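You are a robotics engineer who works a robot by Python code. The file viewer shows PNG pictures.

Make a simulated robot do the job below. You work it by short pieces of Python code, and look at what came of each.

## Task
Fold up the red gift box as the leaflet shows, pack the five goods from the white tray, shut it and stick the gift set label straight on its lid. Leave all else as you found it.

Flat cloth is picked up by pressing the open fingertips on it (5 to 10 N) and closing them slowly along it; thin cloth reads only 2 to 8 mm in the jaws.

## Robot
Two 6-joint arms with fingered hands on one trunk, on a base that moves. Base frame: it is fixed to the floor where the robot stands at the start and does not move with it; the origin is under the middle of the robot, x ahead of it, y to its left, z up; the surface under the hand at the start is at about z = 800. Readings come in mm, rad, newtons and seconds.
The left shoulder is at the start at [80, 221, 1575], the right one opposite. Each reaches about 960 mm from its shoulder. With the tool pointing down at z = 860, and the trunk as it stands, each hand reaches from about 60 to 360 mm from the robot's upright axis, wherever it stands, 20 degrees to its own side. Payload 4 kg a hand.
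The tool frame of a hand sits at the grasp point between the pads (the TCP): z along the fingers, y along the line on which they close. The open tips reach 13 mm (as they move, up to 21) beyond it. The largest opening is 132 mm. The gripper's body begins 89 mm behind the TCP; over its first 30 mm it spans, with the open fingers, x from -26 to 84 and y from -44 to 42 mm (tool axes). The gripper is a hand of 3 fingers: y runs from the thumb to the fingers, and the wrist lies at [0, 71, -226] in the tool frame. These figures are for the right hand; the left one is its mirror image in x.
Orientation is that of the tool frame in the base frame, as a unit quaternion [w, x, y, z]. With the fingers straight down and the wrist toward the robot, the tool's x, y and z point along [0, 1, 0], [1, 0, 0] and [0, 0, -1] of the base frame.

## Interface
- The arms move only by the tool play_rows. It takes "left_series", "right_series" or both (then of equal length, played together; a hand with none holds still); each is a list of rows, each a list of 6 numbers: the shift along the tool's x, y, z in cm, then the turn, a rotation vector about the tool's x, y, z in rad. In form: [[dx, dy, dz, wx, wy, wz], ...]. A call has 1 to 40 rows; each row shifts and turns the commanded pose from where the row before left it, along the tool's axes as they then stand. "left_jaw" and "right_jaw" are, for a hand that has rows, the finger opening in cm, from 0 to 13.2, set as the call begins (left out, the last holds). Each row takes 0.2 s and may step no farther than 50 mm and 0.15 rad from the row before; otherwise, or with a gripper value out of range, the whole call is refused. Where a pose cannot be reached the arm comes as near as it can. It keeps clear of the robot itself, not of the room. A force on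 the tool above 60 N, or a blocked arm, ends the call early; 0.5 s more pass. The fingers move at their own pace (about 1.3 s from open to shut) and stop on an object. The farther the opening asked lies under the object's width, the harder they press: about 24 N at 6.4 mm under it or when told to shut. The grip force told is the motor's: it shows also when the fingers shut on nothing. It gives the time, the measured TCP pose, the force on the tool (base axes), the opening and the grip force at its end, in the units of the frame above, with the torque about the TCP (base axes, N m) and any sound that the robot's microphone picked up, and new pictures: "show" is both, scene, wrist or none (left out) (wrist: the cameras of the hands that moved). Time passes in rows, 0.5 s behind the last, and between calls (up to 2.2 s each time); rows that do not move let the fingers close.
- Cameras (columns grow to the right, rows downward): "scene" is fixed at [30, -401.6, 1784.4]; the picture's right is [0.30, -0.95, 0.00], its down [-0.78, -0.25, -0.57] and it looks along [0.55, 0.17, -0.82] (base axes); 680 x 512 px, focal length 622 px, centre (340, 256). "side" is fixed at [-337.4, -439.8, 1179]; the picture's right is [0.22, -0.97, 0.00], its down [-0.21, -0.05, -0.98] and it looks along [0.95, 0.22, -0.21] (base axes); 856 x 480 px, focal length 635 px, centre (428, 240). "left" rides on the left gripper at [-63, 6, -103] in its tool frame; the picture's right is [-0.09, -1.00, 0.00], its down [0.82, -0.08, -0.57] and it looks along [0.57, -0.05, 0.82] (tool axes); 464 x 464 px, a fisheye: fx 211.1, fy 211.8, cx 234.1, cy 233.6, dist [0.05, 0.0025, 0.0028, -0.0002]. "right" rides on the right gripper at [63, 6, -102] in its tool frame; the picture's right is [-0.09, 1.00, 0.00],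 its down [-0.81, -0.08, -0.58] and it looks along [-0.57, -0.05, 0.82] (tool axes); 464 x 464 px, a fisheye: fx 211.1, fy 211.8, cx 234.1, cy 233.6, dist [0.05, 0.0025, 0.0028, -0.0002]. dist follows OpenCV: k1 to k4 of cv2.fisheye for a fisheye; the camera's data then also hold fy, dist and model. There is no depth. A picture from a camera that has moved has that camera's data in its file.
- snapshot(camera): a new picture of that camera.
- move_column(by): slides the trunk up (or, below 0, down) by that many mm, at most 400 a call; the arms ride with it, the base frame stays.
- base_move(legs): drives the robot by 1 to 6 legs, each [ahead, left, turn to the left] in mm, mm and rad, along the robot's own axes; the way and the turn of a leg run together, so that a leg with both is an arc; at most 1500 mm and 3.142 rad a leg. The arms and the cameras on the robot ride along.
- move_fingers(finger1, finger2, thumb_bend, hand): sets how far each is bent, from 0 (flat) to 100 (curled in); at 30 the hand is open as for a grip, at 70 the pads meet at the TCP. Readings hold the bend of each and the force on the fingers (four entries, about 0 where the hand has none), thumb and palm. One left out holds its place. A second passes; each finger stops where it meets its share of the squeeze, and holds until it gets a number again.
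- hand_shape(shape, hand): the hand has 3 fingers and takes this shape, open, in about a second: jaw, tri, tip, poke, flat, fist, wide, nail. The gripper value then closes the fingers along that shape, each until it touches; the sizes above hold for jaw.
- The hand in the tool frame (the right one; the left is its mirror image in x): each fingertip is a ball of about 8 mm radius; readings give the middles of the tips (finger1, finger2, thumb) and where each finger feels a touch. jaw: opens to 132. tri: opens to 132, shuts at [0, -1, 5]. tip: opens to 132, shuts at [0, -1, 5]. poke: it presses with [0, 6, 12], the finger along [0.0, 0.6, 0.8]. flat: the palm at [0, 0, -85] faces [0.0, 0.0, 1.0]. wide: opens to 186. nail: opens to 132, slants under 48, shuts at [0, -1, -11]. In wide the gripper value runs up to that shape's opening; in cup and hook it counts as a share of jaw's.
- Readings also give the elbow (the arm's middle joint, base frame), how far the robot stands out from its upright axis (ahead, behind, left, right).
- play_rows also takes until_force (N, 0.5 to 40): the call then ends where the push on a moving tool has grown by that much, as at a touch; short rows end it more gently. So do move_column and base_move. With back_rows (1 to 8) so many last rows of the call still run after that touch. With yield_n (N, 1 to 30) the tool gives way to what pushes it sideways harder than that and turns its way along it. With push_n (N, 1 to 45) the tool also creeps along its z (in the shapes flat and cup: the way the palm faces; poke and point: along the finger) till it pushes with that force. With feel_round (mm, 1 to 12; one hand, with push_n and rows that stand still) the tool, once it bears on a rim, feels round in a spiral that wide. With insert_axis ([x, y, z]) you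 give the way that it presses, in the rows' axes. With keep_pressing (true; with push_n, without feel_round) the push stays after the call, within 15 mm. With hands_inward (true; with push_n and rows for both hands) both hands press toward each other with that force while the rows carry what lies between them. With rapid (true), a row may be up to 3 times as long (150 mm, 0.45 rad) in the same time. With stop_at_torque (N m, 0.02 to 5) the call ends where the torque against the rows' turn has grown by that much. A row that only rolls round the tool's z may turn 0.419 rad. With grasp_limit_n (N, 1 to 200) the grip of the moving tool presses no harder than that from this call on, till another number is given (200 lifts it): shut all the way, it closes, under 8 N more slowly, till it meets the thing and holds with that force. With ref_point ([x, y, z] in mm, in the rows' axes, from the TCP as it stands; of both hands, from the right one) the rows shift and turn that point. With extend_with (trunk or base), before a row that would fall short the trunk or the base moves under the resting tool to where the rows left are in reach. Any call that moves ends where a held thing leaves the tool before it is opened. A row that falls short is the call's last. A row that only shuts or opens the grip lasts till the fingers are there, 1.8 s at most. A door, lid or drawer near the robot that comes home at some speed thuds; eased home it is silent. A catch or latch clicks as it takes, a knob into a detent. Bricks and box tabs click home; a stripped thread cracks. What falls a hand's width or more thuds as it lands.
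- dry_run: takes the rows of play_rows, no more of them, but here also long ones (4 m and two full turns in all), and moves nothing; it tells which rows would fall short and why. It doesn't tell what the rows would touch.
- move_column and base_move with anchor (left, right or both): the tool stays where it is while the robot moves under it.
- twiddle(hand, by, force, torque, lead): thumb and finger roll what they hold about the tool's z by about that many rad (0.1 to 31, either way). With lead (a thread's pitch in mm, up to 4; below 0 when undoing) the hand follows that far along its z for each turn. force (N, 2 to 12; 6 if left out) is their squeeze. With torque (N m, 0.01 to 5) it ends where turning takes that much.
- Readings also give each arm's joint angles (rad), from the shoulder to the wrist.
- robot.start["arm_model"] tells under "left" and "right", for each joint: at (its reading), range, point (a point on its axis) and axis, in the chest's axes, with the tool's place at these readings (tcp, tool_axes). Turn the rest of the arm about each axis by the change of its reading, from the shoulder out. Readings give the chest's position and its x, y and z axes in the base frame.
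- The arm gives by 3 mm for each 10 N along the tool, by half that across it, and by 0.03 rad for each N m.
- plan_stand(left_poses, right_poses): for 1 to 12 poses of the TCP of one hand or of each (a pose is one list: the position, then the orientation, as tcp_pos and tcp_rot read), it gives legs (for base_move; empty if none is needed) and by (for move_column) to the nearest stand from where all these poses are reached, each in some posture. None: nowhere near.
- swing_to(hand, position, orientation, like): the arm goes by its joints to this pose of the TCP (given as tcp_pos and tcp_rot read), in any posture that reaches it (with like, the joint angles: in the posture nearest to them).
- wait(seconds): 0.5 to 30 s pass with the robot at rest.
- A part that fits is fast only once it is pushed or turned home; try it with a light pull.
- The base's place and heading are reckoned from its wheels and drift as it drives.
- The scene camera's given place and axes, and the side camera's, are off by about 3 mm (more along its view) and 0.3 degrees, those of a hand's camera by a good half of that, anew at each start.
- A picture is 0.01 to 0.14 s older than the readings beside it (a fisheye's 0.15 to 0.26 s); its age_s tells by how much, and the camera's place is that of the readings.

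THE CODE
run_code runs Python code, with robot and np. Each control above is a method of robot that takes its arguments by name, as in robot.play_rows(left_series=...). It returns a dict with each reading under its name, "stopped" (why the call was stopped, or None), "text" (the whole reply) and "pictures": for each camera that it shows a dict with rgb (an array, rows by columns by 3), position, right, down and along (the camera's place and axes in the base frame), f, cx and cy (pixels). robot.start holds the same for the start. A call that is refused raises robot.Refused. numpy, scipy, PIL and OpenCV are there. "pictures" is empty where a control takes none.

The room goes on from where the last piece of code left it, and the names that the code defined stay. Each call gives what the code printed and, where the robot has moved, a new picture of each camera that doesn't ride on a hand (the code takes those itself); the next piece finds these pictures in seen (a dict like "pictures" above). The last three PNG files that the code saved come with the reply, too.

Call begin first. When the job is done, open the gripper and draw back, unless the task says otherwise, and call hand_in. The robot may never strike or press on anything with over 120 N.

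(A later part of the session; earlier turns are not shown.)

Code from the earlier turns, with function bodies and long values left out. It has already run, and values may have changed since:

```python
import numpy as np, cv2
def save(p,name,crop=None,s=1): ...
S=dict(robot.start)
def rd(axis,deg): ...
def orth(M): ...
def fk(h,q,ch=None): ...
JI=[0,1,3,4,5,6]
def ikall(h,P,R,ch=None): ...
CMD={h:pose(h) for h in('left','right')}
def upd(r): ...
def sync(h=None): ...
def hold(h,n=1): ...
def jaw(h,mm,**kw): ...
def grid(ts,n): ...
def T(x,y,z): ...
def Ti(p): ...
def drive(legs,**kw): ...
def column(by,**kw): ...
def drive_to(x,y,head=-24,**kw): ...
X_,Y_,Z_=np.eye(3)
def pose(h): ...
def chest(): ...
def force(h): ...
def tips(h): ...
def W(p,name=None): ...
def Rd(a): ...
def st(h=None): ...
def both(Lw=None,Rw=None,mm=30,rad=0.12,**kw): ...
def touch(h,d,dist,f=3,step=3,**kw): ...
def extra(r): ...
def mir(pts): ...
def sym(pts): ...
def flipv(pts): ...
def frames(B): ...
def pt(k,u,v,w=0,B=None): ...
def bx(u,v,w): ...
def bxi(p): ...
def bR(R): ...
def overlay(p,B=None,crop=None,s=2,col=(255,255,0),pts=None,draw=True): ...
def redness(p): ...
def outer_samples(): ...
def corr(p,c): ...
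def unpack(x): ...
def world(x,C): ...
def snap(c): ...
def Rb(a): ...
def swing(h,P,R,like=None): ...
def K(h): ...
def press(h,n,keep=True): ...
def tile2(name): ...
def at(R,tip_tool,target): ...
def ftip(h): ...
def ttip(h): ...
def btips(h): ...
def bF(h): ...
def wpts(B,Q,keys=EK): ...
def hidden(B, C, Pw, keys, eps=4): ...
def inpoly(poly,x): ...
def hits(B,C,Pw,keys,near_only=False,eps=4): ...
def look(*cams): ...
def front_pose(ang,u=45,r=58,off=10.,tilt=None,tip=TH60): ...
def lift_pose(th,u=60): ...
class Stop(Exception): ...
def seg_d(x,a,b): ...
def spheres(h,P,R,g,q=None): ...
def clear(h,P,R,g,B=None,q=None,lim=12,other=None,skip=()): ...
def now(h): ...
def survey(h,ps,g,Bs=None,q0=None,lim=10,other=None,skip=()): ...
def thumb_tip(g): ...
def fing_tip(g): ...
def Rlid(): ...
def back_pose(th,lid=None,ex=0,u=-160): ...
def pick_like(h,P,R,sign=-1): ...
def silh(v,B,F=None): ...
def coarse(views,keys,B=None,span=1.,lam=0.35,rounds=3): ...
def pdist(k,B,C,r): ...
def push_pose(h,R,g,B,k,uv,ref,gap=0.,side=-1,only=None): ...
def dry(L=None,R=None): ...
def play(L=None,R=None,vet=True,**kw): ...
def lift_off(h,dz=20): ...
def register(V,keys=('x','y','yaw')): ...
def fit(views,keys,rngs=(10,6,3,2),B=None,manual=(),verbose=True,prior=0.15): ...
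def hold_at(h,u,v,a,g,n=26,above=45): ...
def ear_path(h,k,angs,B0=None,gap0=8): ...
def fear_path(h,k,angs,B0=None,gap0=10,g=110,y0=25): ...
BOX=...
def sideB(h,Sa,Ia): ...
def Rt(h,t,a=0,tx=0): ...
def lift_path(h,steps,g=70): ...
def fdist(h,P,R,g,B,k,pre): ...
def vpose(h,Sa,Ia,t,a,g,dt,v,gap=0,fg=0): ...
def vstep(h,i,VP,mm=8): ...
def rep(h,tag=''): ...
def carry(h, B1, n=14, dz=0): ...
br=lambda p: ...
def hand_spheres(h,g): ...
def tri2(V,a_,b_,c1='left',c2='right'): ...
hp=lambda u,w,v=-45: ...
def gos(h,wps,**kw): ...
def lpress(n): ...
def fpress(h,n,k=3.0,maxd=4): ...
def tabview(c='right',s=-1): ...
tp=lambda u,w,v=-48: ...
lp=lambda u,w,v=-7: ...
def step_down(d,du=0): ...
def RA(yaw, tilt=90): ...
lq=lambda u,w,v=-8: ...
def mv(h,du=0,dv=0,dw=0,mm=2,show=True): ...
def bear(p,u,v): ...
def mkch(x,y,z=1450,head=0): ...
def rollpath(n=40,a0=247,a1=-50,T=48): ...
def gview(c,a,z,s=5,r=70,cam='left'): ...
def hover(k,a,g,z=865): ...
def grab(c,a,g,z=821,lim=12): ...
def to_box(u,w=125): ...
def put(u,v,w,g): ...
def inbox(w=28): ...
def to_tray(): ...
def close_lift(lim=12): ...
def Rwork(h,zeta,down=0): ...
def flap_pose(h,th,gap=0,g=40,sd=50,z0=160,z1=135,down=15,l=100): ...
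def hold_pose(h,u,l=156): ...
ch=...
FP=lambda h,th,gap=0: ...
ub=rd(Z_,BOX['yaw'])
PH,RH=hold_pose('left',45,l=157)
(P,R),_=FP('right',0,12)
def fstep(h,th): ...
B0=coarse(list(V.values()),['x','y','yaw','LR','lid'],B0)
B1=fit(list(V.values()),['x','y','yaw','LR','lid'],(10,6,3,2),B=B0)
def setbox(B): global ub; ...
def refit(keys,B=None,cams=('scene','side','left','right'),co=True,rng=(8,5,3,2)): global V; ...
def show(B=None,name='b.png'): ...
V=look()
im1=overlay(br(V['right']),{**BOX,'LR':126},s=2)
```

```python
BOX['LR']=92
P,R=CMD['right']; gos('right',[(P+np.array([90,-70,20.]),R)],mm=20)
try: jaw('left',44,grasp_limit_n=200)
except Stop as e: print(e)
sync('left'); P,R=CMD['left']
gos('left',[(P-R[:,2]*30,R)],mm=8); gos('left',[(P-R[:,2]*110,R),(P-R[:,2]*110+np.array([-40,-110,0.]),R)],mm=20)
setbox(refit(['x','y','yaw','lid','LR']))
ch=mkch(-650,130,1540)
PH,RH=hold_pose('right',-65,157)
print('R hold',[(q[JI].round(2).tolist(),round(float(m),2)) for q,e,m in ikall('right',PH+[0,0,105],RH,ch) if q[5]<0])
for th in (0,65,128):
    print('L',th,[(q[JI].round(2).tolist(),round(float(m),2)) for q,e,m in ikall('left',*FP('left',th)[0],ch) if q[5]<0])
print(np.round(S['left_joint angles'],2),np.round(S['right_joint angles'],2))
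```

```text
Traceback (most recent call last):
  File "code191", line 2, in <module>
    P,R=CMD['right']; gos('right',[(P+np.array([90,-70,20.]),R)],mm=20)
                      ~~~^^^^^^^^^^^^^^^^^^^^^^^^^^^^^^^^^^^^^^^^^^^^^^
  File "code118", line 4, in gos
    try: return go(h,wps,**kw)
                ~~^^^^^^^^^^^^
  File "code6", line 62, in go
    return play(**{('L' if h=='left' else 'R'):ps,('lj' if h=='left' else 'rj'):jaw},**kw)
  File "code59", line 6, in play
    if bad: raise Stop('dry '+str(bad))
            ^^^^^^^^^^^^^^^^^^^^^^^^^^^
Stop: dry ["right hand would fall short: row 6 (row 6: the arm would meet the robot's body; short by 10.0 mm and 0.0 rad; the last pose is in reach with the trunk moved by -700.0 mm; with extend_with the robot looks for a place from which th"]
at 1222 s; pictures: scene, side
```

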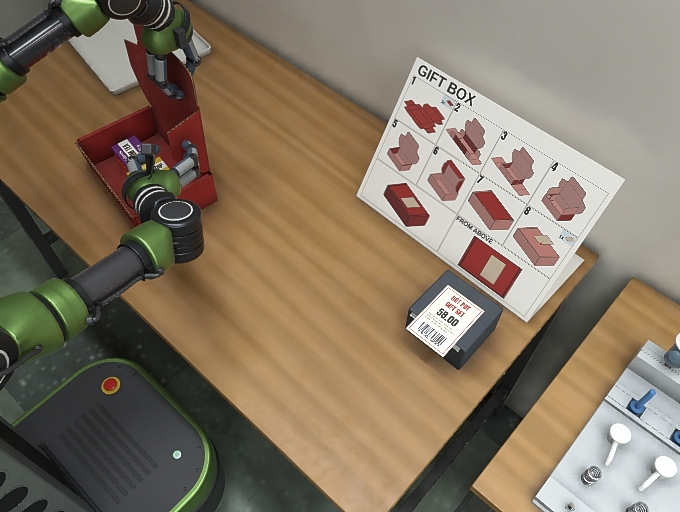

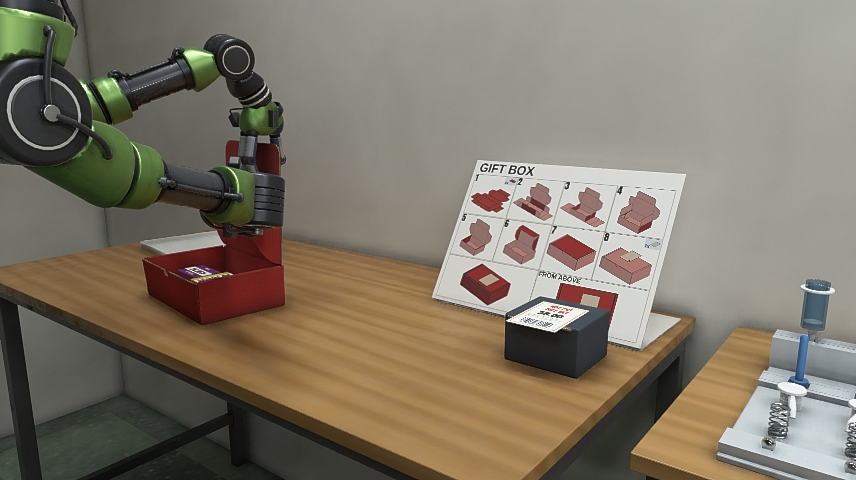

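```python
P,R=CMD['right']; gos('right',[(P+np.array([100,-5,40.]),R)],mm=20)
try: jaw('left',44,grasp_limit_n=200)
except Stop as e: print(e)
sync('left'); P,R=CMD['left']
gos('left',[(P-R[:,2]*30,R)],mm=8); gos('left',[(P-R[:,2]*110,R),(P-R[:,2]*110+np.array([-60,-70,0.]),R)],mm=20)
setbox(refit(['x','y','yaw','lid','LR']))
ch=mkch(-650,130,1540)
PH,RH=hold_pose('right',-65,157)
print('R hold',[(q[JI].round(2).tolist(),round(float(m),2)) for q,e,m in ikall('right',PH+[0,0,105],RH,ch) if q[5]<0])
for th in (0,65,128):
    print('L',th,[(q[JI].round(2).tolist(),round(float(m),2)) for q,e,m in ikall('left',*FP('left',th)[0],ch) if q[5]<0])
print(np.round(S['left_joint angles'],2),np.round(S['right_joint angles'],2))
show()
```

```text
coarse {'x': -518.2, 'y': 578.2, 'yaw': -10.0, 'lid': 0.9, 'LR': 95.0}
fit {'x': (-516.8, 0.3), 'y': (578.8, 0.3), 'yaw': (-9.5, 0.1), 'lid': (1.6, 0.1), 'LR': (97.1, 1.3)} n [162, 243, 162, 224]
R hold [([-0.33, 0.29, 1.92, -0.29, -1.62, -2.75], 0.26)]
L 0 [([0.02, 0.29, 0.92, 1.26, -1.8, -0.26], 0.21)]
L 65 [([-0.02, 0.04, 1.25, 1.33, -1.69, -0.14], 0.32)]
L 128 [([-0.19, -0.04, 1.34, 1.4, -1.43, -0.07], 0.57)]
[-0.27  0.07  0.    2.24 -0.16 -1.67 -2.94] [ 0.27 -0.33  0.    1.74  1.36 -1.63 -0.  ]
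at 1230 s; pictures: scene, side, b.png
```

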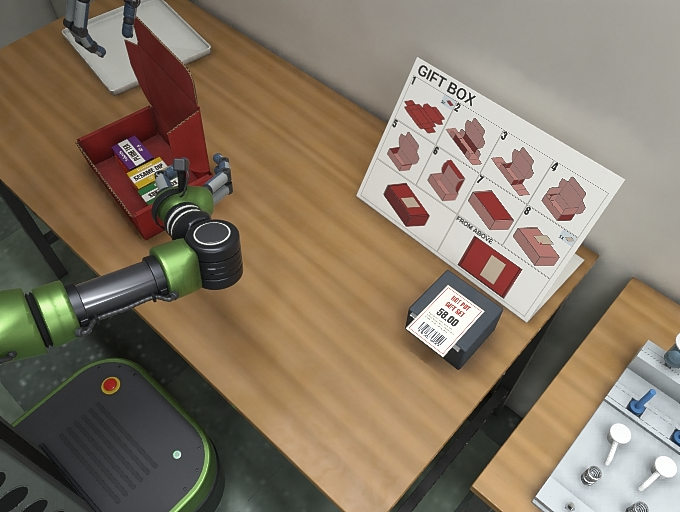

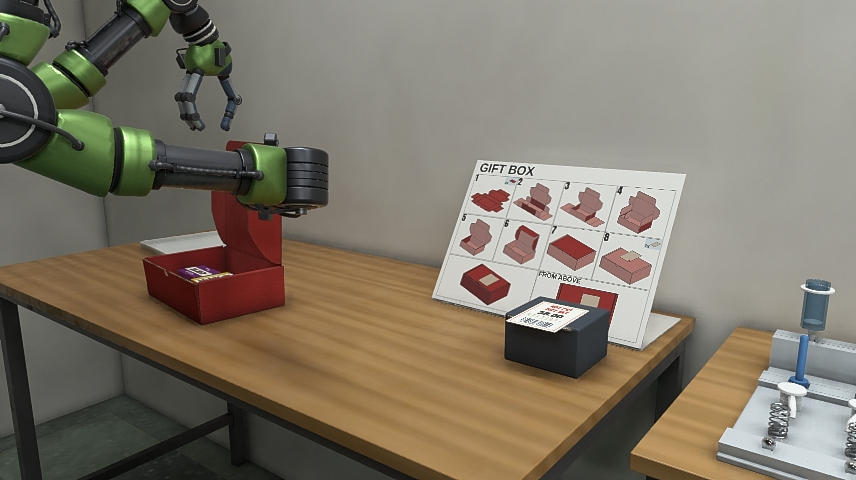

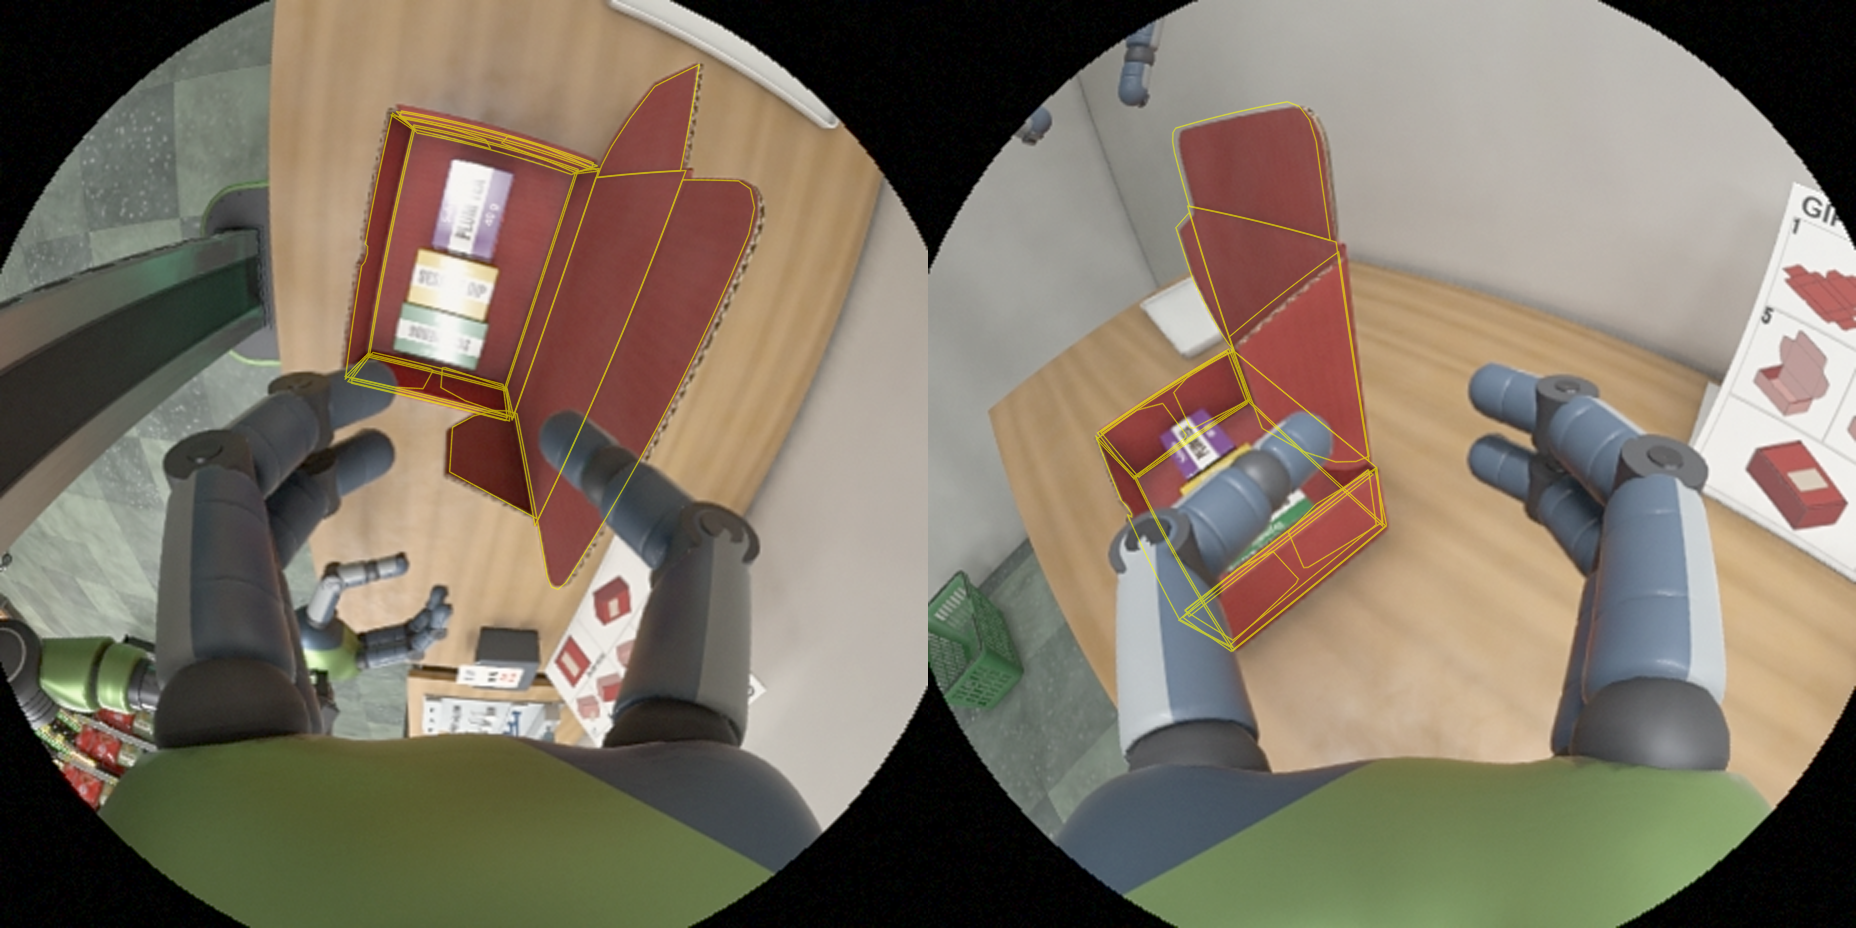

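```python
BOX['LR']=95
drive_to(-650,-110)  if False else None
drive_to(-387,-110)
drive_to(-650,-110)
ch=mkch(-650,130,1540)
(P,R),_=FP('left',0,12); preL=(P+ub@np.array([-95,-10,20.]),R)
qL=[q for q,e,m in ikall('left',*preL,ch) if q[5]<0][0]
qR=[q for q,e,m in ikall('right',PH+np.array([30,-60,115]),RH,ch) if q[5]<0][0]
print(qL.round(2),qR.round(2))
for h,q1 in(('left',qL),('right',qR)):
    q0=np.array(S[h+'_joint angles']); o='left' if h=='right' else 'right'
    for f in np.linspace(0,1,8):
        q=q0+f*(q1-q0); P,R,_=fk(h,q); print(h,P.round(0),clear(h,P,R,44,None,q,60,now(o)))
```

```text
None [] [55.1, 399.2, -0.421] [-387.1  -112.03    0.  ]
None [] [163.2, 640.3, -0.422] [-651.32 -111.34    0.  ]
[ 0.22  0.36  0.    0.87  1.18 -1.98 -0.3 ] [-0.31  0.15  0.    2.15 -0.28 -1.71 -2.79]
left [-782.  357. 1144.] {}
left [-737.  357. 1101.] {}
left [-703.  363. 1080.] {}
left [-683.  380. 1070.] {}
left [-681.  407. 1061.] {}
left [-695.  435. 1045.] {}
left [-720.  454. 1022.] {}
left [-748.  458.  996.] {}
right [-557.  330. 1024.] {}
right [-579.  349. 1054.] {}
right [-606.  352. 1076.] {}
right [-624.  346. 1086.] {}
right [-625.  341. 1087.] {}
right [-607.  346. 1090.] {}
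right [-574.  362. 1107.] {}
right [-535.  384. 1148.] {}
at 1234 s; pictures: scene, side
```

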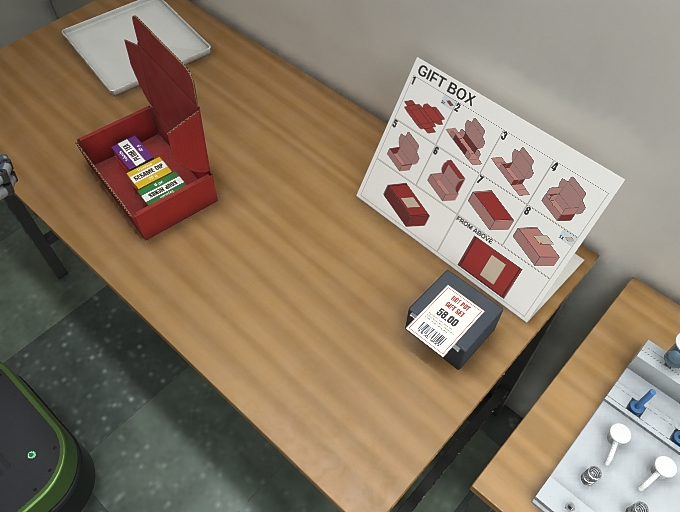

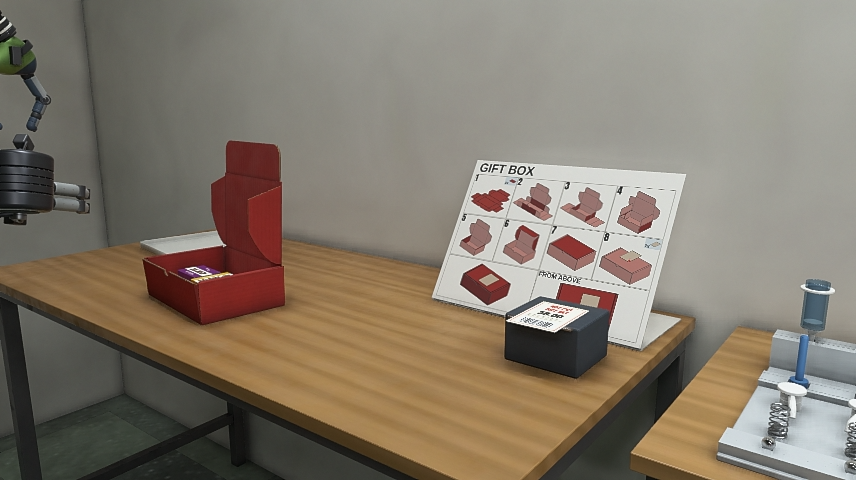

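```python
qL[5]=-1.93
for h,q1 in(('right',qR),('left',qL)):
    P,R,_=fk(h,q1); swing(h,P,R,like=q1); print(np.round(S[h+'_joint angles'],2),pose(h)[0].round(0))
sync()
for h in('left','right'):
    P,R=pose(h); print(h,[clear(h,P+[0,d,0],R,44,None,None,60) for d in (120,180,240)])
```

```text
[-0.3   0.14  0.    2.17 -0.28 -1.71 -2.79] [-535.  384. 1147.]
[ 0.22  0.35  0.    0.9   1.18 -1.94 -0.3 ] [-753.  467.  992.]
left [{}, {}, {'t2-LL': 51.3}]
right [{}, {}, {'t2-tuck': 34.4}]
at 1242 s; pictures: scene, side
```

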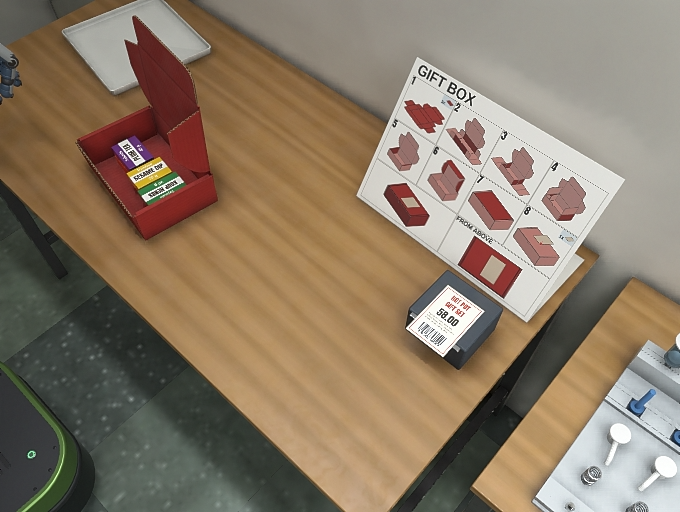

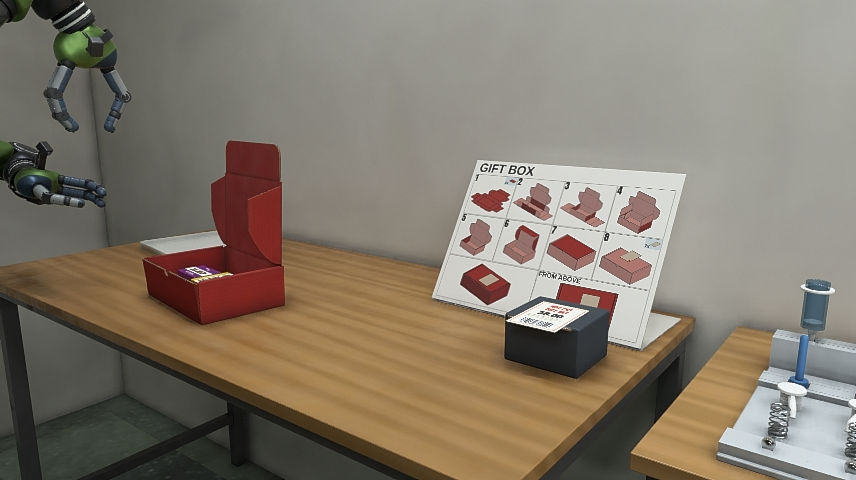

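```python
drive_to(-650,130)
PH,RH=hold_pose('right',-65,157); up=-RH[:,2]
gos('right',[(PH+up*108,RH)],jaw=44)
(P,R),_=FP('left',0,12); gos('left',[(P+ub@np.array([-55,0,0.]),R)],jaw=40)
V=look()
a=fit([V['left']],['x','y','yaw'],(10,6,3,2)); b=fit([V['right']],['x','y','yaw'],(10,6,3,2)); c=fit([V['scene'],V['side']],['x','y','yaw','lid'],(10,6,3,2))
show()
```

```text
None [] [389.6, 543.0, -0.426] [-654.52  135.06    0.  ]
fit {'x': (-522.3, 0.4), 'y': (580.5, 0.3), 'yaw': (-9.2, 0.2)} n [178]
fit {'x': (-522.7, 0.3), 'y': (582.7, 0.2), 'yaw': (-9.4, 0.1)} n [172]
fit {'x': (-515.8, 0.3), 'y': (577.8, 0.3), 'yaw': (-10.0, 0.1), 'lid': (1.2, 0.1)} n [250, 314]
at 1247 s; pictures: scene, side, b.png
```

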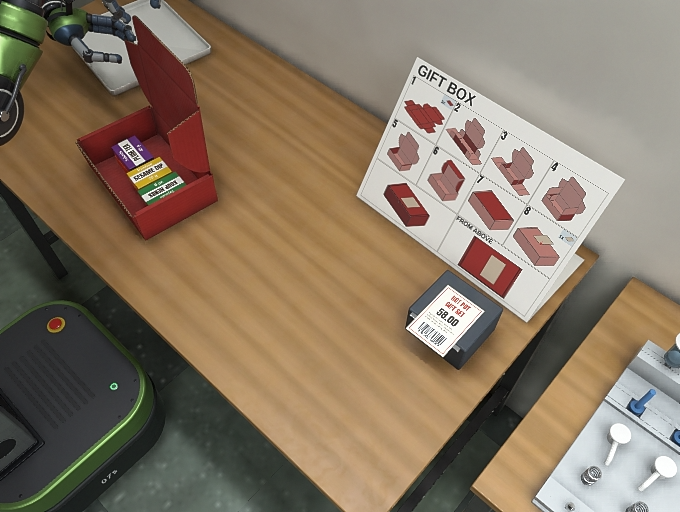

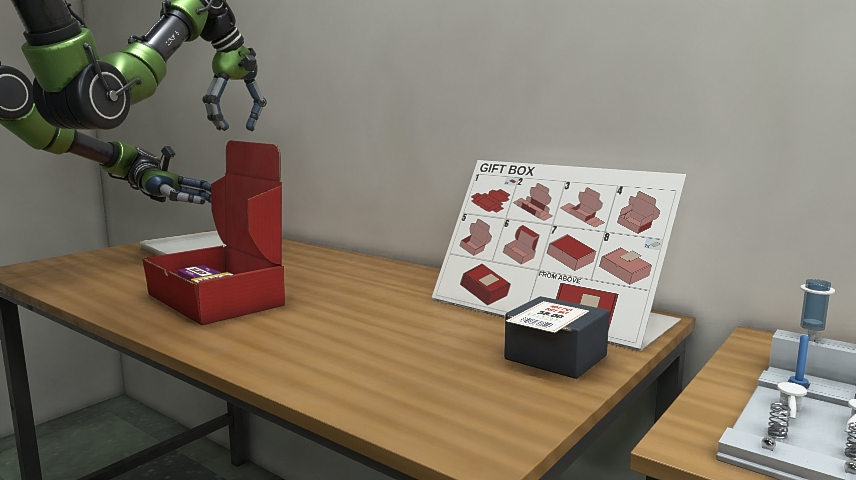

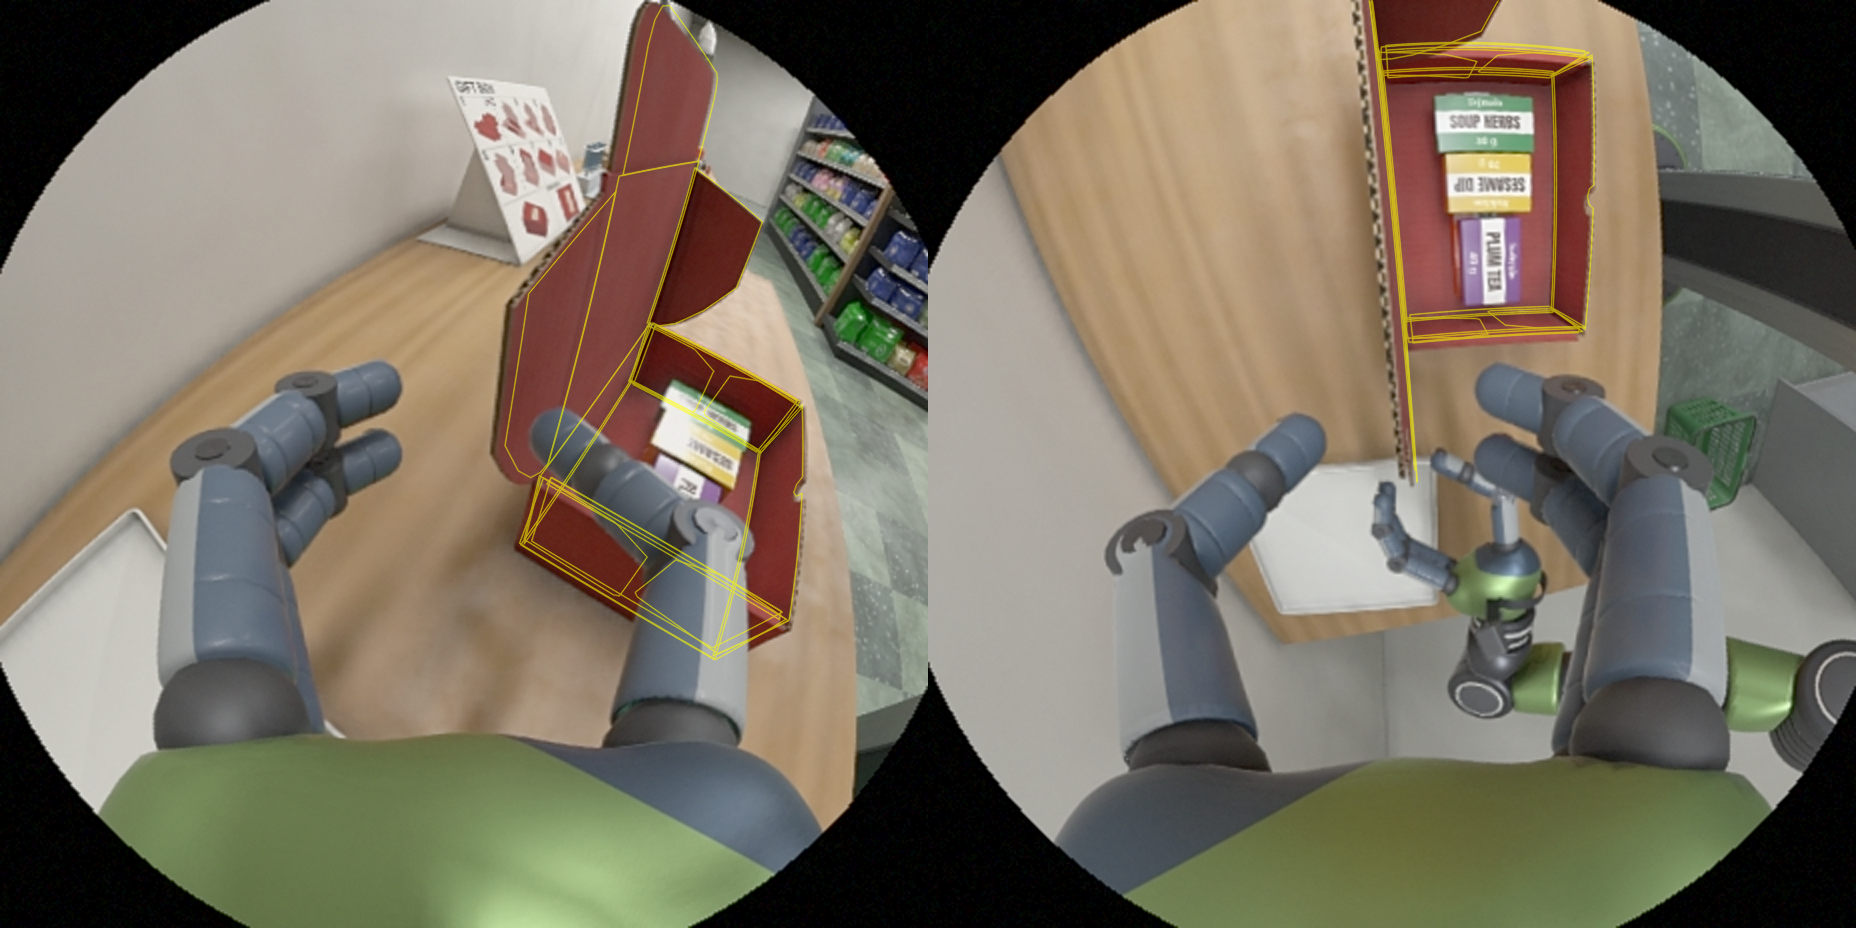

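```python
DR=dict(c=np.zeros(3),d=np.zeros(3),R=np.eye(3))
def set_drift(Bhand,Bfix):
    DR.update(c=np.array([Bfix['x'],Bfix['y'],0.]),d=np.array([Bhand['x']-Bfix['x'],Bhand['y']-Bfix['y'],0.]),R=rd(Z_,Bhand['yaw']-Bfix['yaw']))
def fixcam(p):
    p=dict(p); p['position']=DR['R']@(p['position']-DR['c'])+DR['c']+DR['d']
    for k in('right','down','along'): p[k]=DR['R']@p[k]
    return p
print([k for k in V['scene']])
Bh={**BOX,'x':-522.5,'y':581.6,'yaw':-9.3,'lid':1.3}; set_drift(Bh,c); setbox(Bh)
t=fit([fixcam(V['scene']),fixcam(V['side'])],['x','y','yaw'],(6,3,2))
```

```text
['position', 'right', 'down', 'along', 'f', 'cx', 'cy', 'age_s', 'rgb', 'name']
fit {'x': (-522.6, 0.3), 'y': (581.8, 0.2), 'yaw': (-9.3, 0.1)} n [248, 314]
at 1247 s; pictures: none, as the robot has not moved
```

```python
def look(*cams): return {c:(fixcam(snap(c)) if c in('scene','side') else snap(c)) for c in (cams or('scene','side','left','right'))}
PH,RH=hold_pose('right',-65,157); up=-RH[:,2]
print(clear('right',PH,RH,44))
gos('right',[(PH+up*105,RH),(PH+up*20,RH)],mm=15); gos('right',[(PH,RH)],mm=6)
jaw('right',0,grasp_limit_n=24); play(R=hold('right',2)); rep('right')
gos('left',[FP('left',0,12)[0]],mm=15); gos('left',[FP('left',0,0)[0]],mm=6)
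for th in (15,30,45,60,75,90):
    fstep('left',th)
    setbox(refit(['x','y','yaw','lid'],{**BOX,'LL':th-6},co=True))
    BOX['LL']=th
show()
```

```text
{'body-tuck': 10.0}
 gap 0.0 F [-0.08 -0.05 -0.7 ] Fo [ 0.03 -0.22  0.4 ] [12.7, 11.2, 0.0, 0.0, 23.9, 0.1] [[-53.0, 86.0, 227.0], [-76.0, 87.0, 227.0], [-64.0, 101.0, 227.0]] []
15 [ 0.04  1.22 -0.6 ] [-0.79 -1.35  0.2 ] [0.4, 1.1] [-166.   90.  174.]
coarse {'x': -523.5, 'y': 579.6, 'yaw': -9.3, 'lid': 1.3}
fit {'x': (-523.1, 0.2), 'y': (581.4, 0.2), 'yaw': (-9.2, 0.1), 'lid': (1.2, 0.1)} n [240, 292, 154, 54]
30 [0.14 3.08 0.8 ] [-0.22 -2.77 -0.9 ] [0.8, 1.5] [-162.   79.  176.]
coarse {'x': -518.1, 'y': 582.4, 'yaw': -7.1, 'lid': 1.2}
fit {'x': (-519.0, 0.2), 'y': (576.0, 0.2), 'yaw': (-6.5, 0.1), 'lid': (-1.4, 0.1)} n [238, 280, 144, 56]
45 [-1.05  2.98  0.3 ] [-0.18 -3.24  0.4 ] [2.0, 1.0] [-157.   72.  176.]
coarse {'x': -511.0, 'y': 578.0, 'yaw': -3.2, 'lid': -1.4}
fit {'x': (-510.8, 0.2), 'y': (576.7, 0.2), 'yaw': (-2.4, 0.1), 'lid': (-2.4, 0.1)} n [239, 298, 132, 66]
60 [-1.51  2.37  0.6 ] [ 0.25 -4.79  0.  ] [2.5, 0.1] [-148.   62.  177.]
coarse {'x': -510.8, 'y': 574.7, 'yaw': -2.4, 'lid': -2.4}
fit {'x': (-511.2, 0.2), 'y': (577.3, 0.2), 'yaw': (-2.6, 0.1), 'lid': (-2.3, 0.1)} n [255, 317, 166, 55]
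75 [-2.19  1.7  -1.1 ] [ 1.61 -3.   -0.7 ] [2.4, 0.0] [-139.   55.  179.]
coarse {'x': -510.2, 'y': 574.3, 'yaw': -2.6, 'lid': -2.3}
fit {'x': (-509.4, 0.2), 'y': (577.2, 0.2), 'yaw': (-2.8, 0.1), 'lid': (-1.5, 0.1)} n [237, 314, 180, 65]
90 [-2.68  0.44 -0.1 ] [ 0.99 -2.63  0.3 ] [2.4, 0.1] [-127.   49.  179.]
coarse {'x': -508.4, 'y': 576.2, 'yaw': -3.4, 'lid': -1.5}
fit {'x': (-508.6, 0.2), 'y': (577.7, 0.2), 'yaw': (-2.9, 0.1), 'lid': (-1.2, 0.1)} n [240, 324, 169, 60]
at 1263 s; pictures: scene, side, b.png
```

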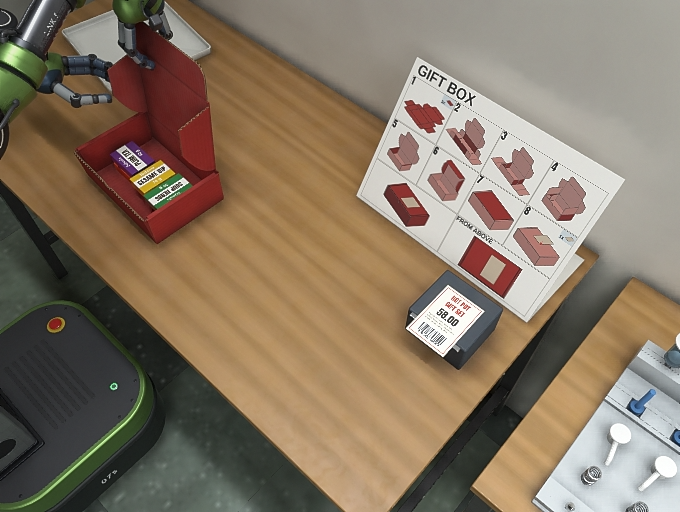

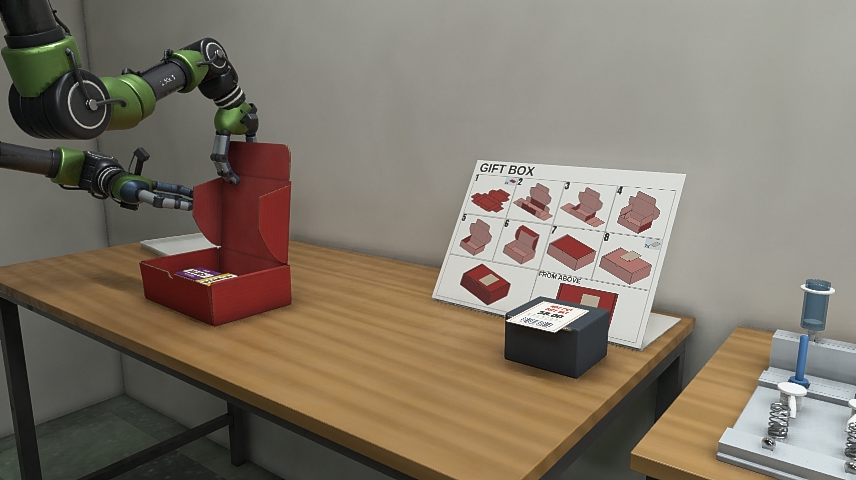

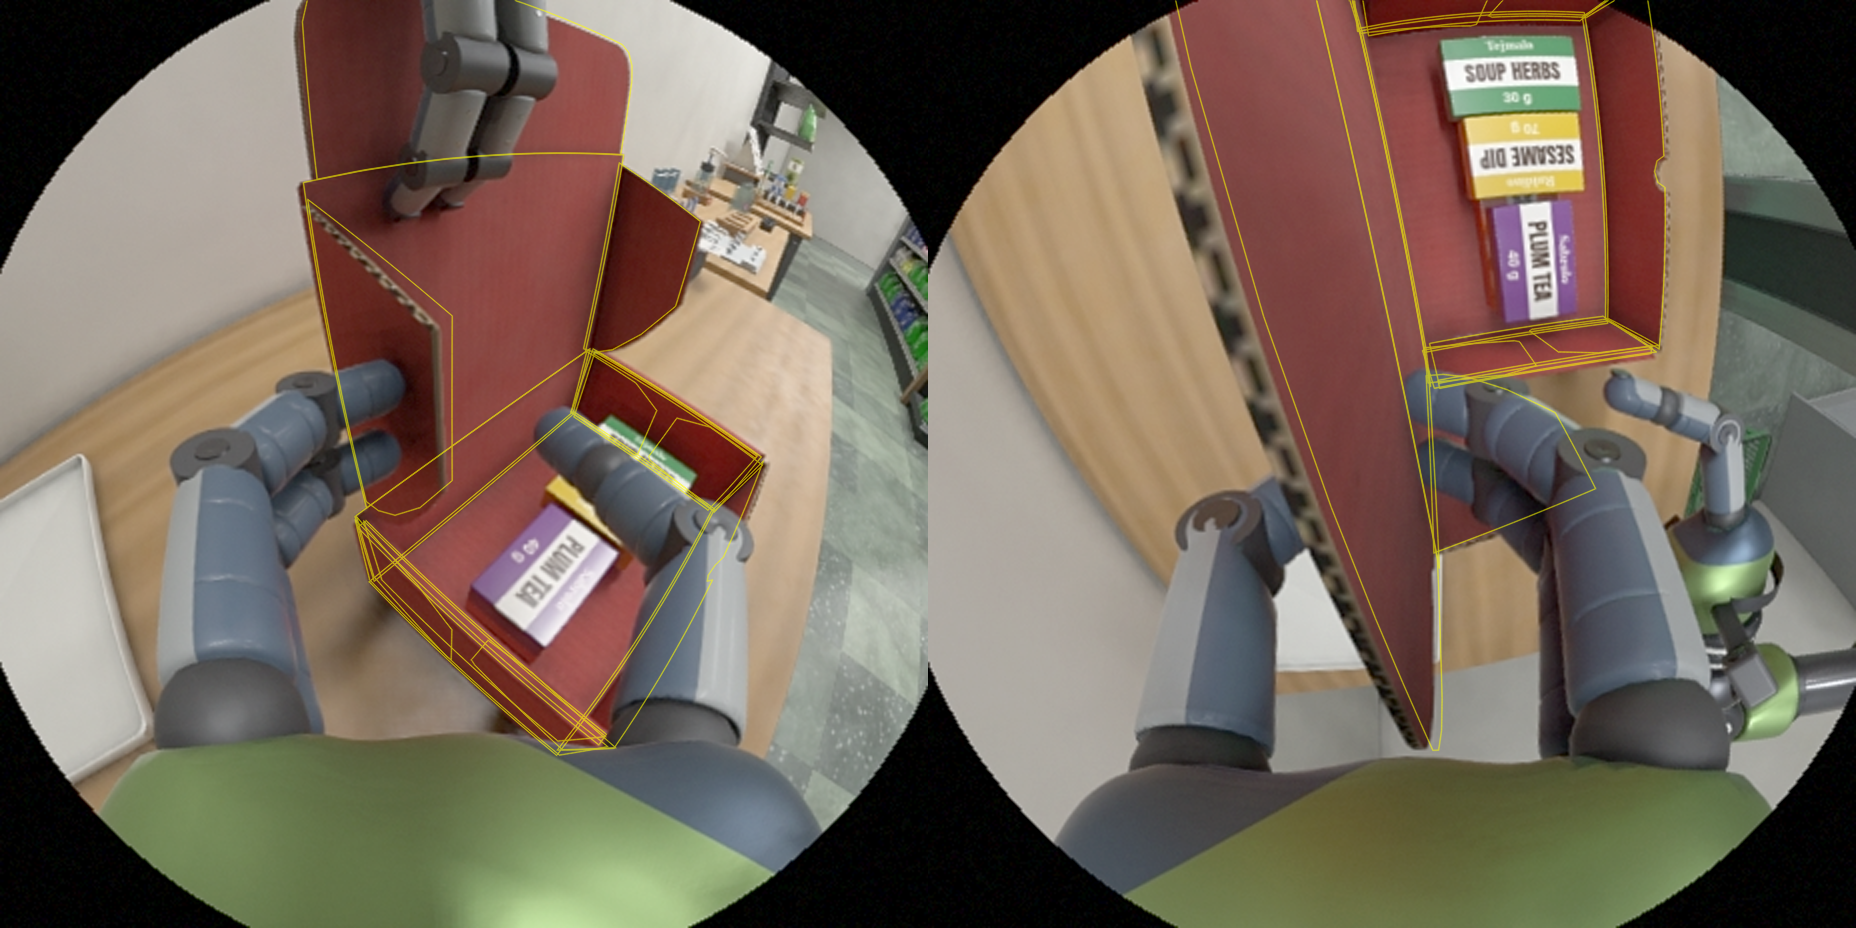

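```python
for th in (102,113,123):
    fstep('left',th)
V=look(); im1=overlay(br(V['left']),{**BOX,'LL':123},s=2)
upd(robot.wait(seconds=2))
gos('left',[FP('left',t)[0] for t in (110,95,80,62)],mm=8); rep('left')
setbox(refit(['x','y','yaw','lid'],{**BOX,'LL':88},co=False))
save(np.hstack([im1,overlay(br(V['left']),{**BOX,'LL':88},s=2)]),'b.png')
t=fit([V['side']],['LL','LR'],(6,3,2)); t=fit([V['scene']],['LL'],(6,3,2))
save(overlay(V['side'],{**BOX,'LL':88},crop=(130,130,310,330),s=5),'a.png')
```

```text
102 [-2.42  0.12  0.4 ] [ 2.95 -0.29 -0.7 ] [2.2, 0.1] [-115.   46.  179.]
113 [-1.29 -0.77 -0.5 ] [ 3.94 -0.24 -0.3 ] [2.2, 0.1] [-106.   48.  179.]
123 [-2.72 -0.82 -0.3 ] [ 3.   -1.05  0.  ] [2.5, 0.0] [-98.  49. 178.]
 gap 39.3 F [-0.45  0.22  0.2 ] Fo [ 0.72 -0.31  0.6 ] [0.0, 0.1, 0.0, 0.0, 0.0, 0.0] [[-143.0, 61.0, 188.0], [-148.0, 57.0, 165.0], [-112.0, 14.0, 177.0]] []
fit {'x': (-511.1, 0.2), 'y': (583.0, 0.2), 'yaw': (-3.1, 0.1), 'lid': (0.3, 0.1)} n [251, 305, 192, 58]
fit {'LL': (92.0, 1.6), 'LR': (95.0, 6.3)} n [308]
fit {'LL': (92.9, 1.4)} n [250]
at 1271 s; pictures: scene, side, b.png, a.png
```

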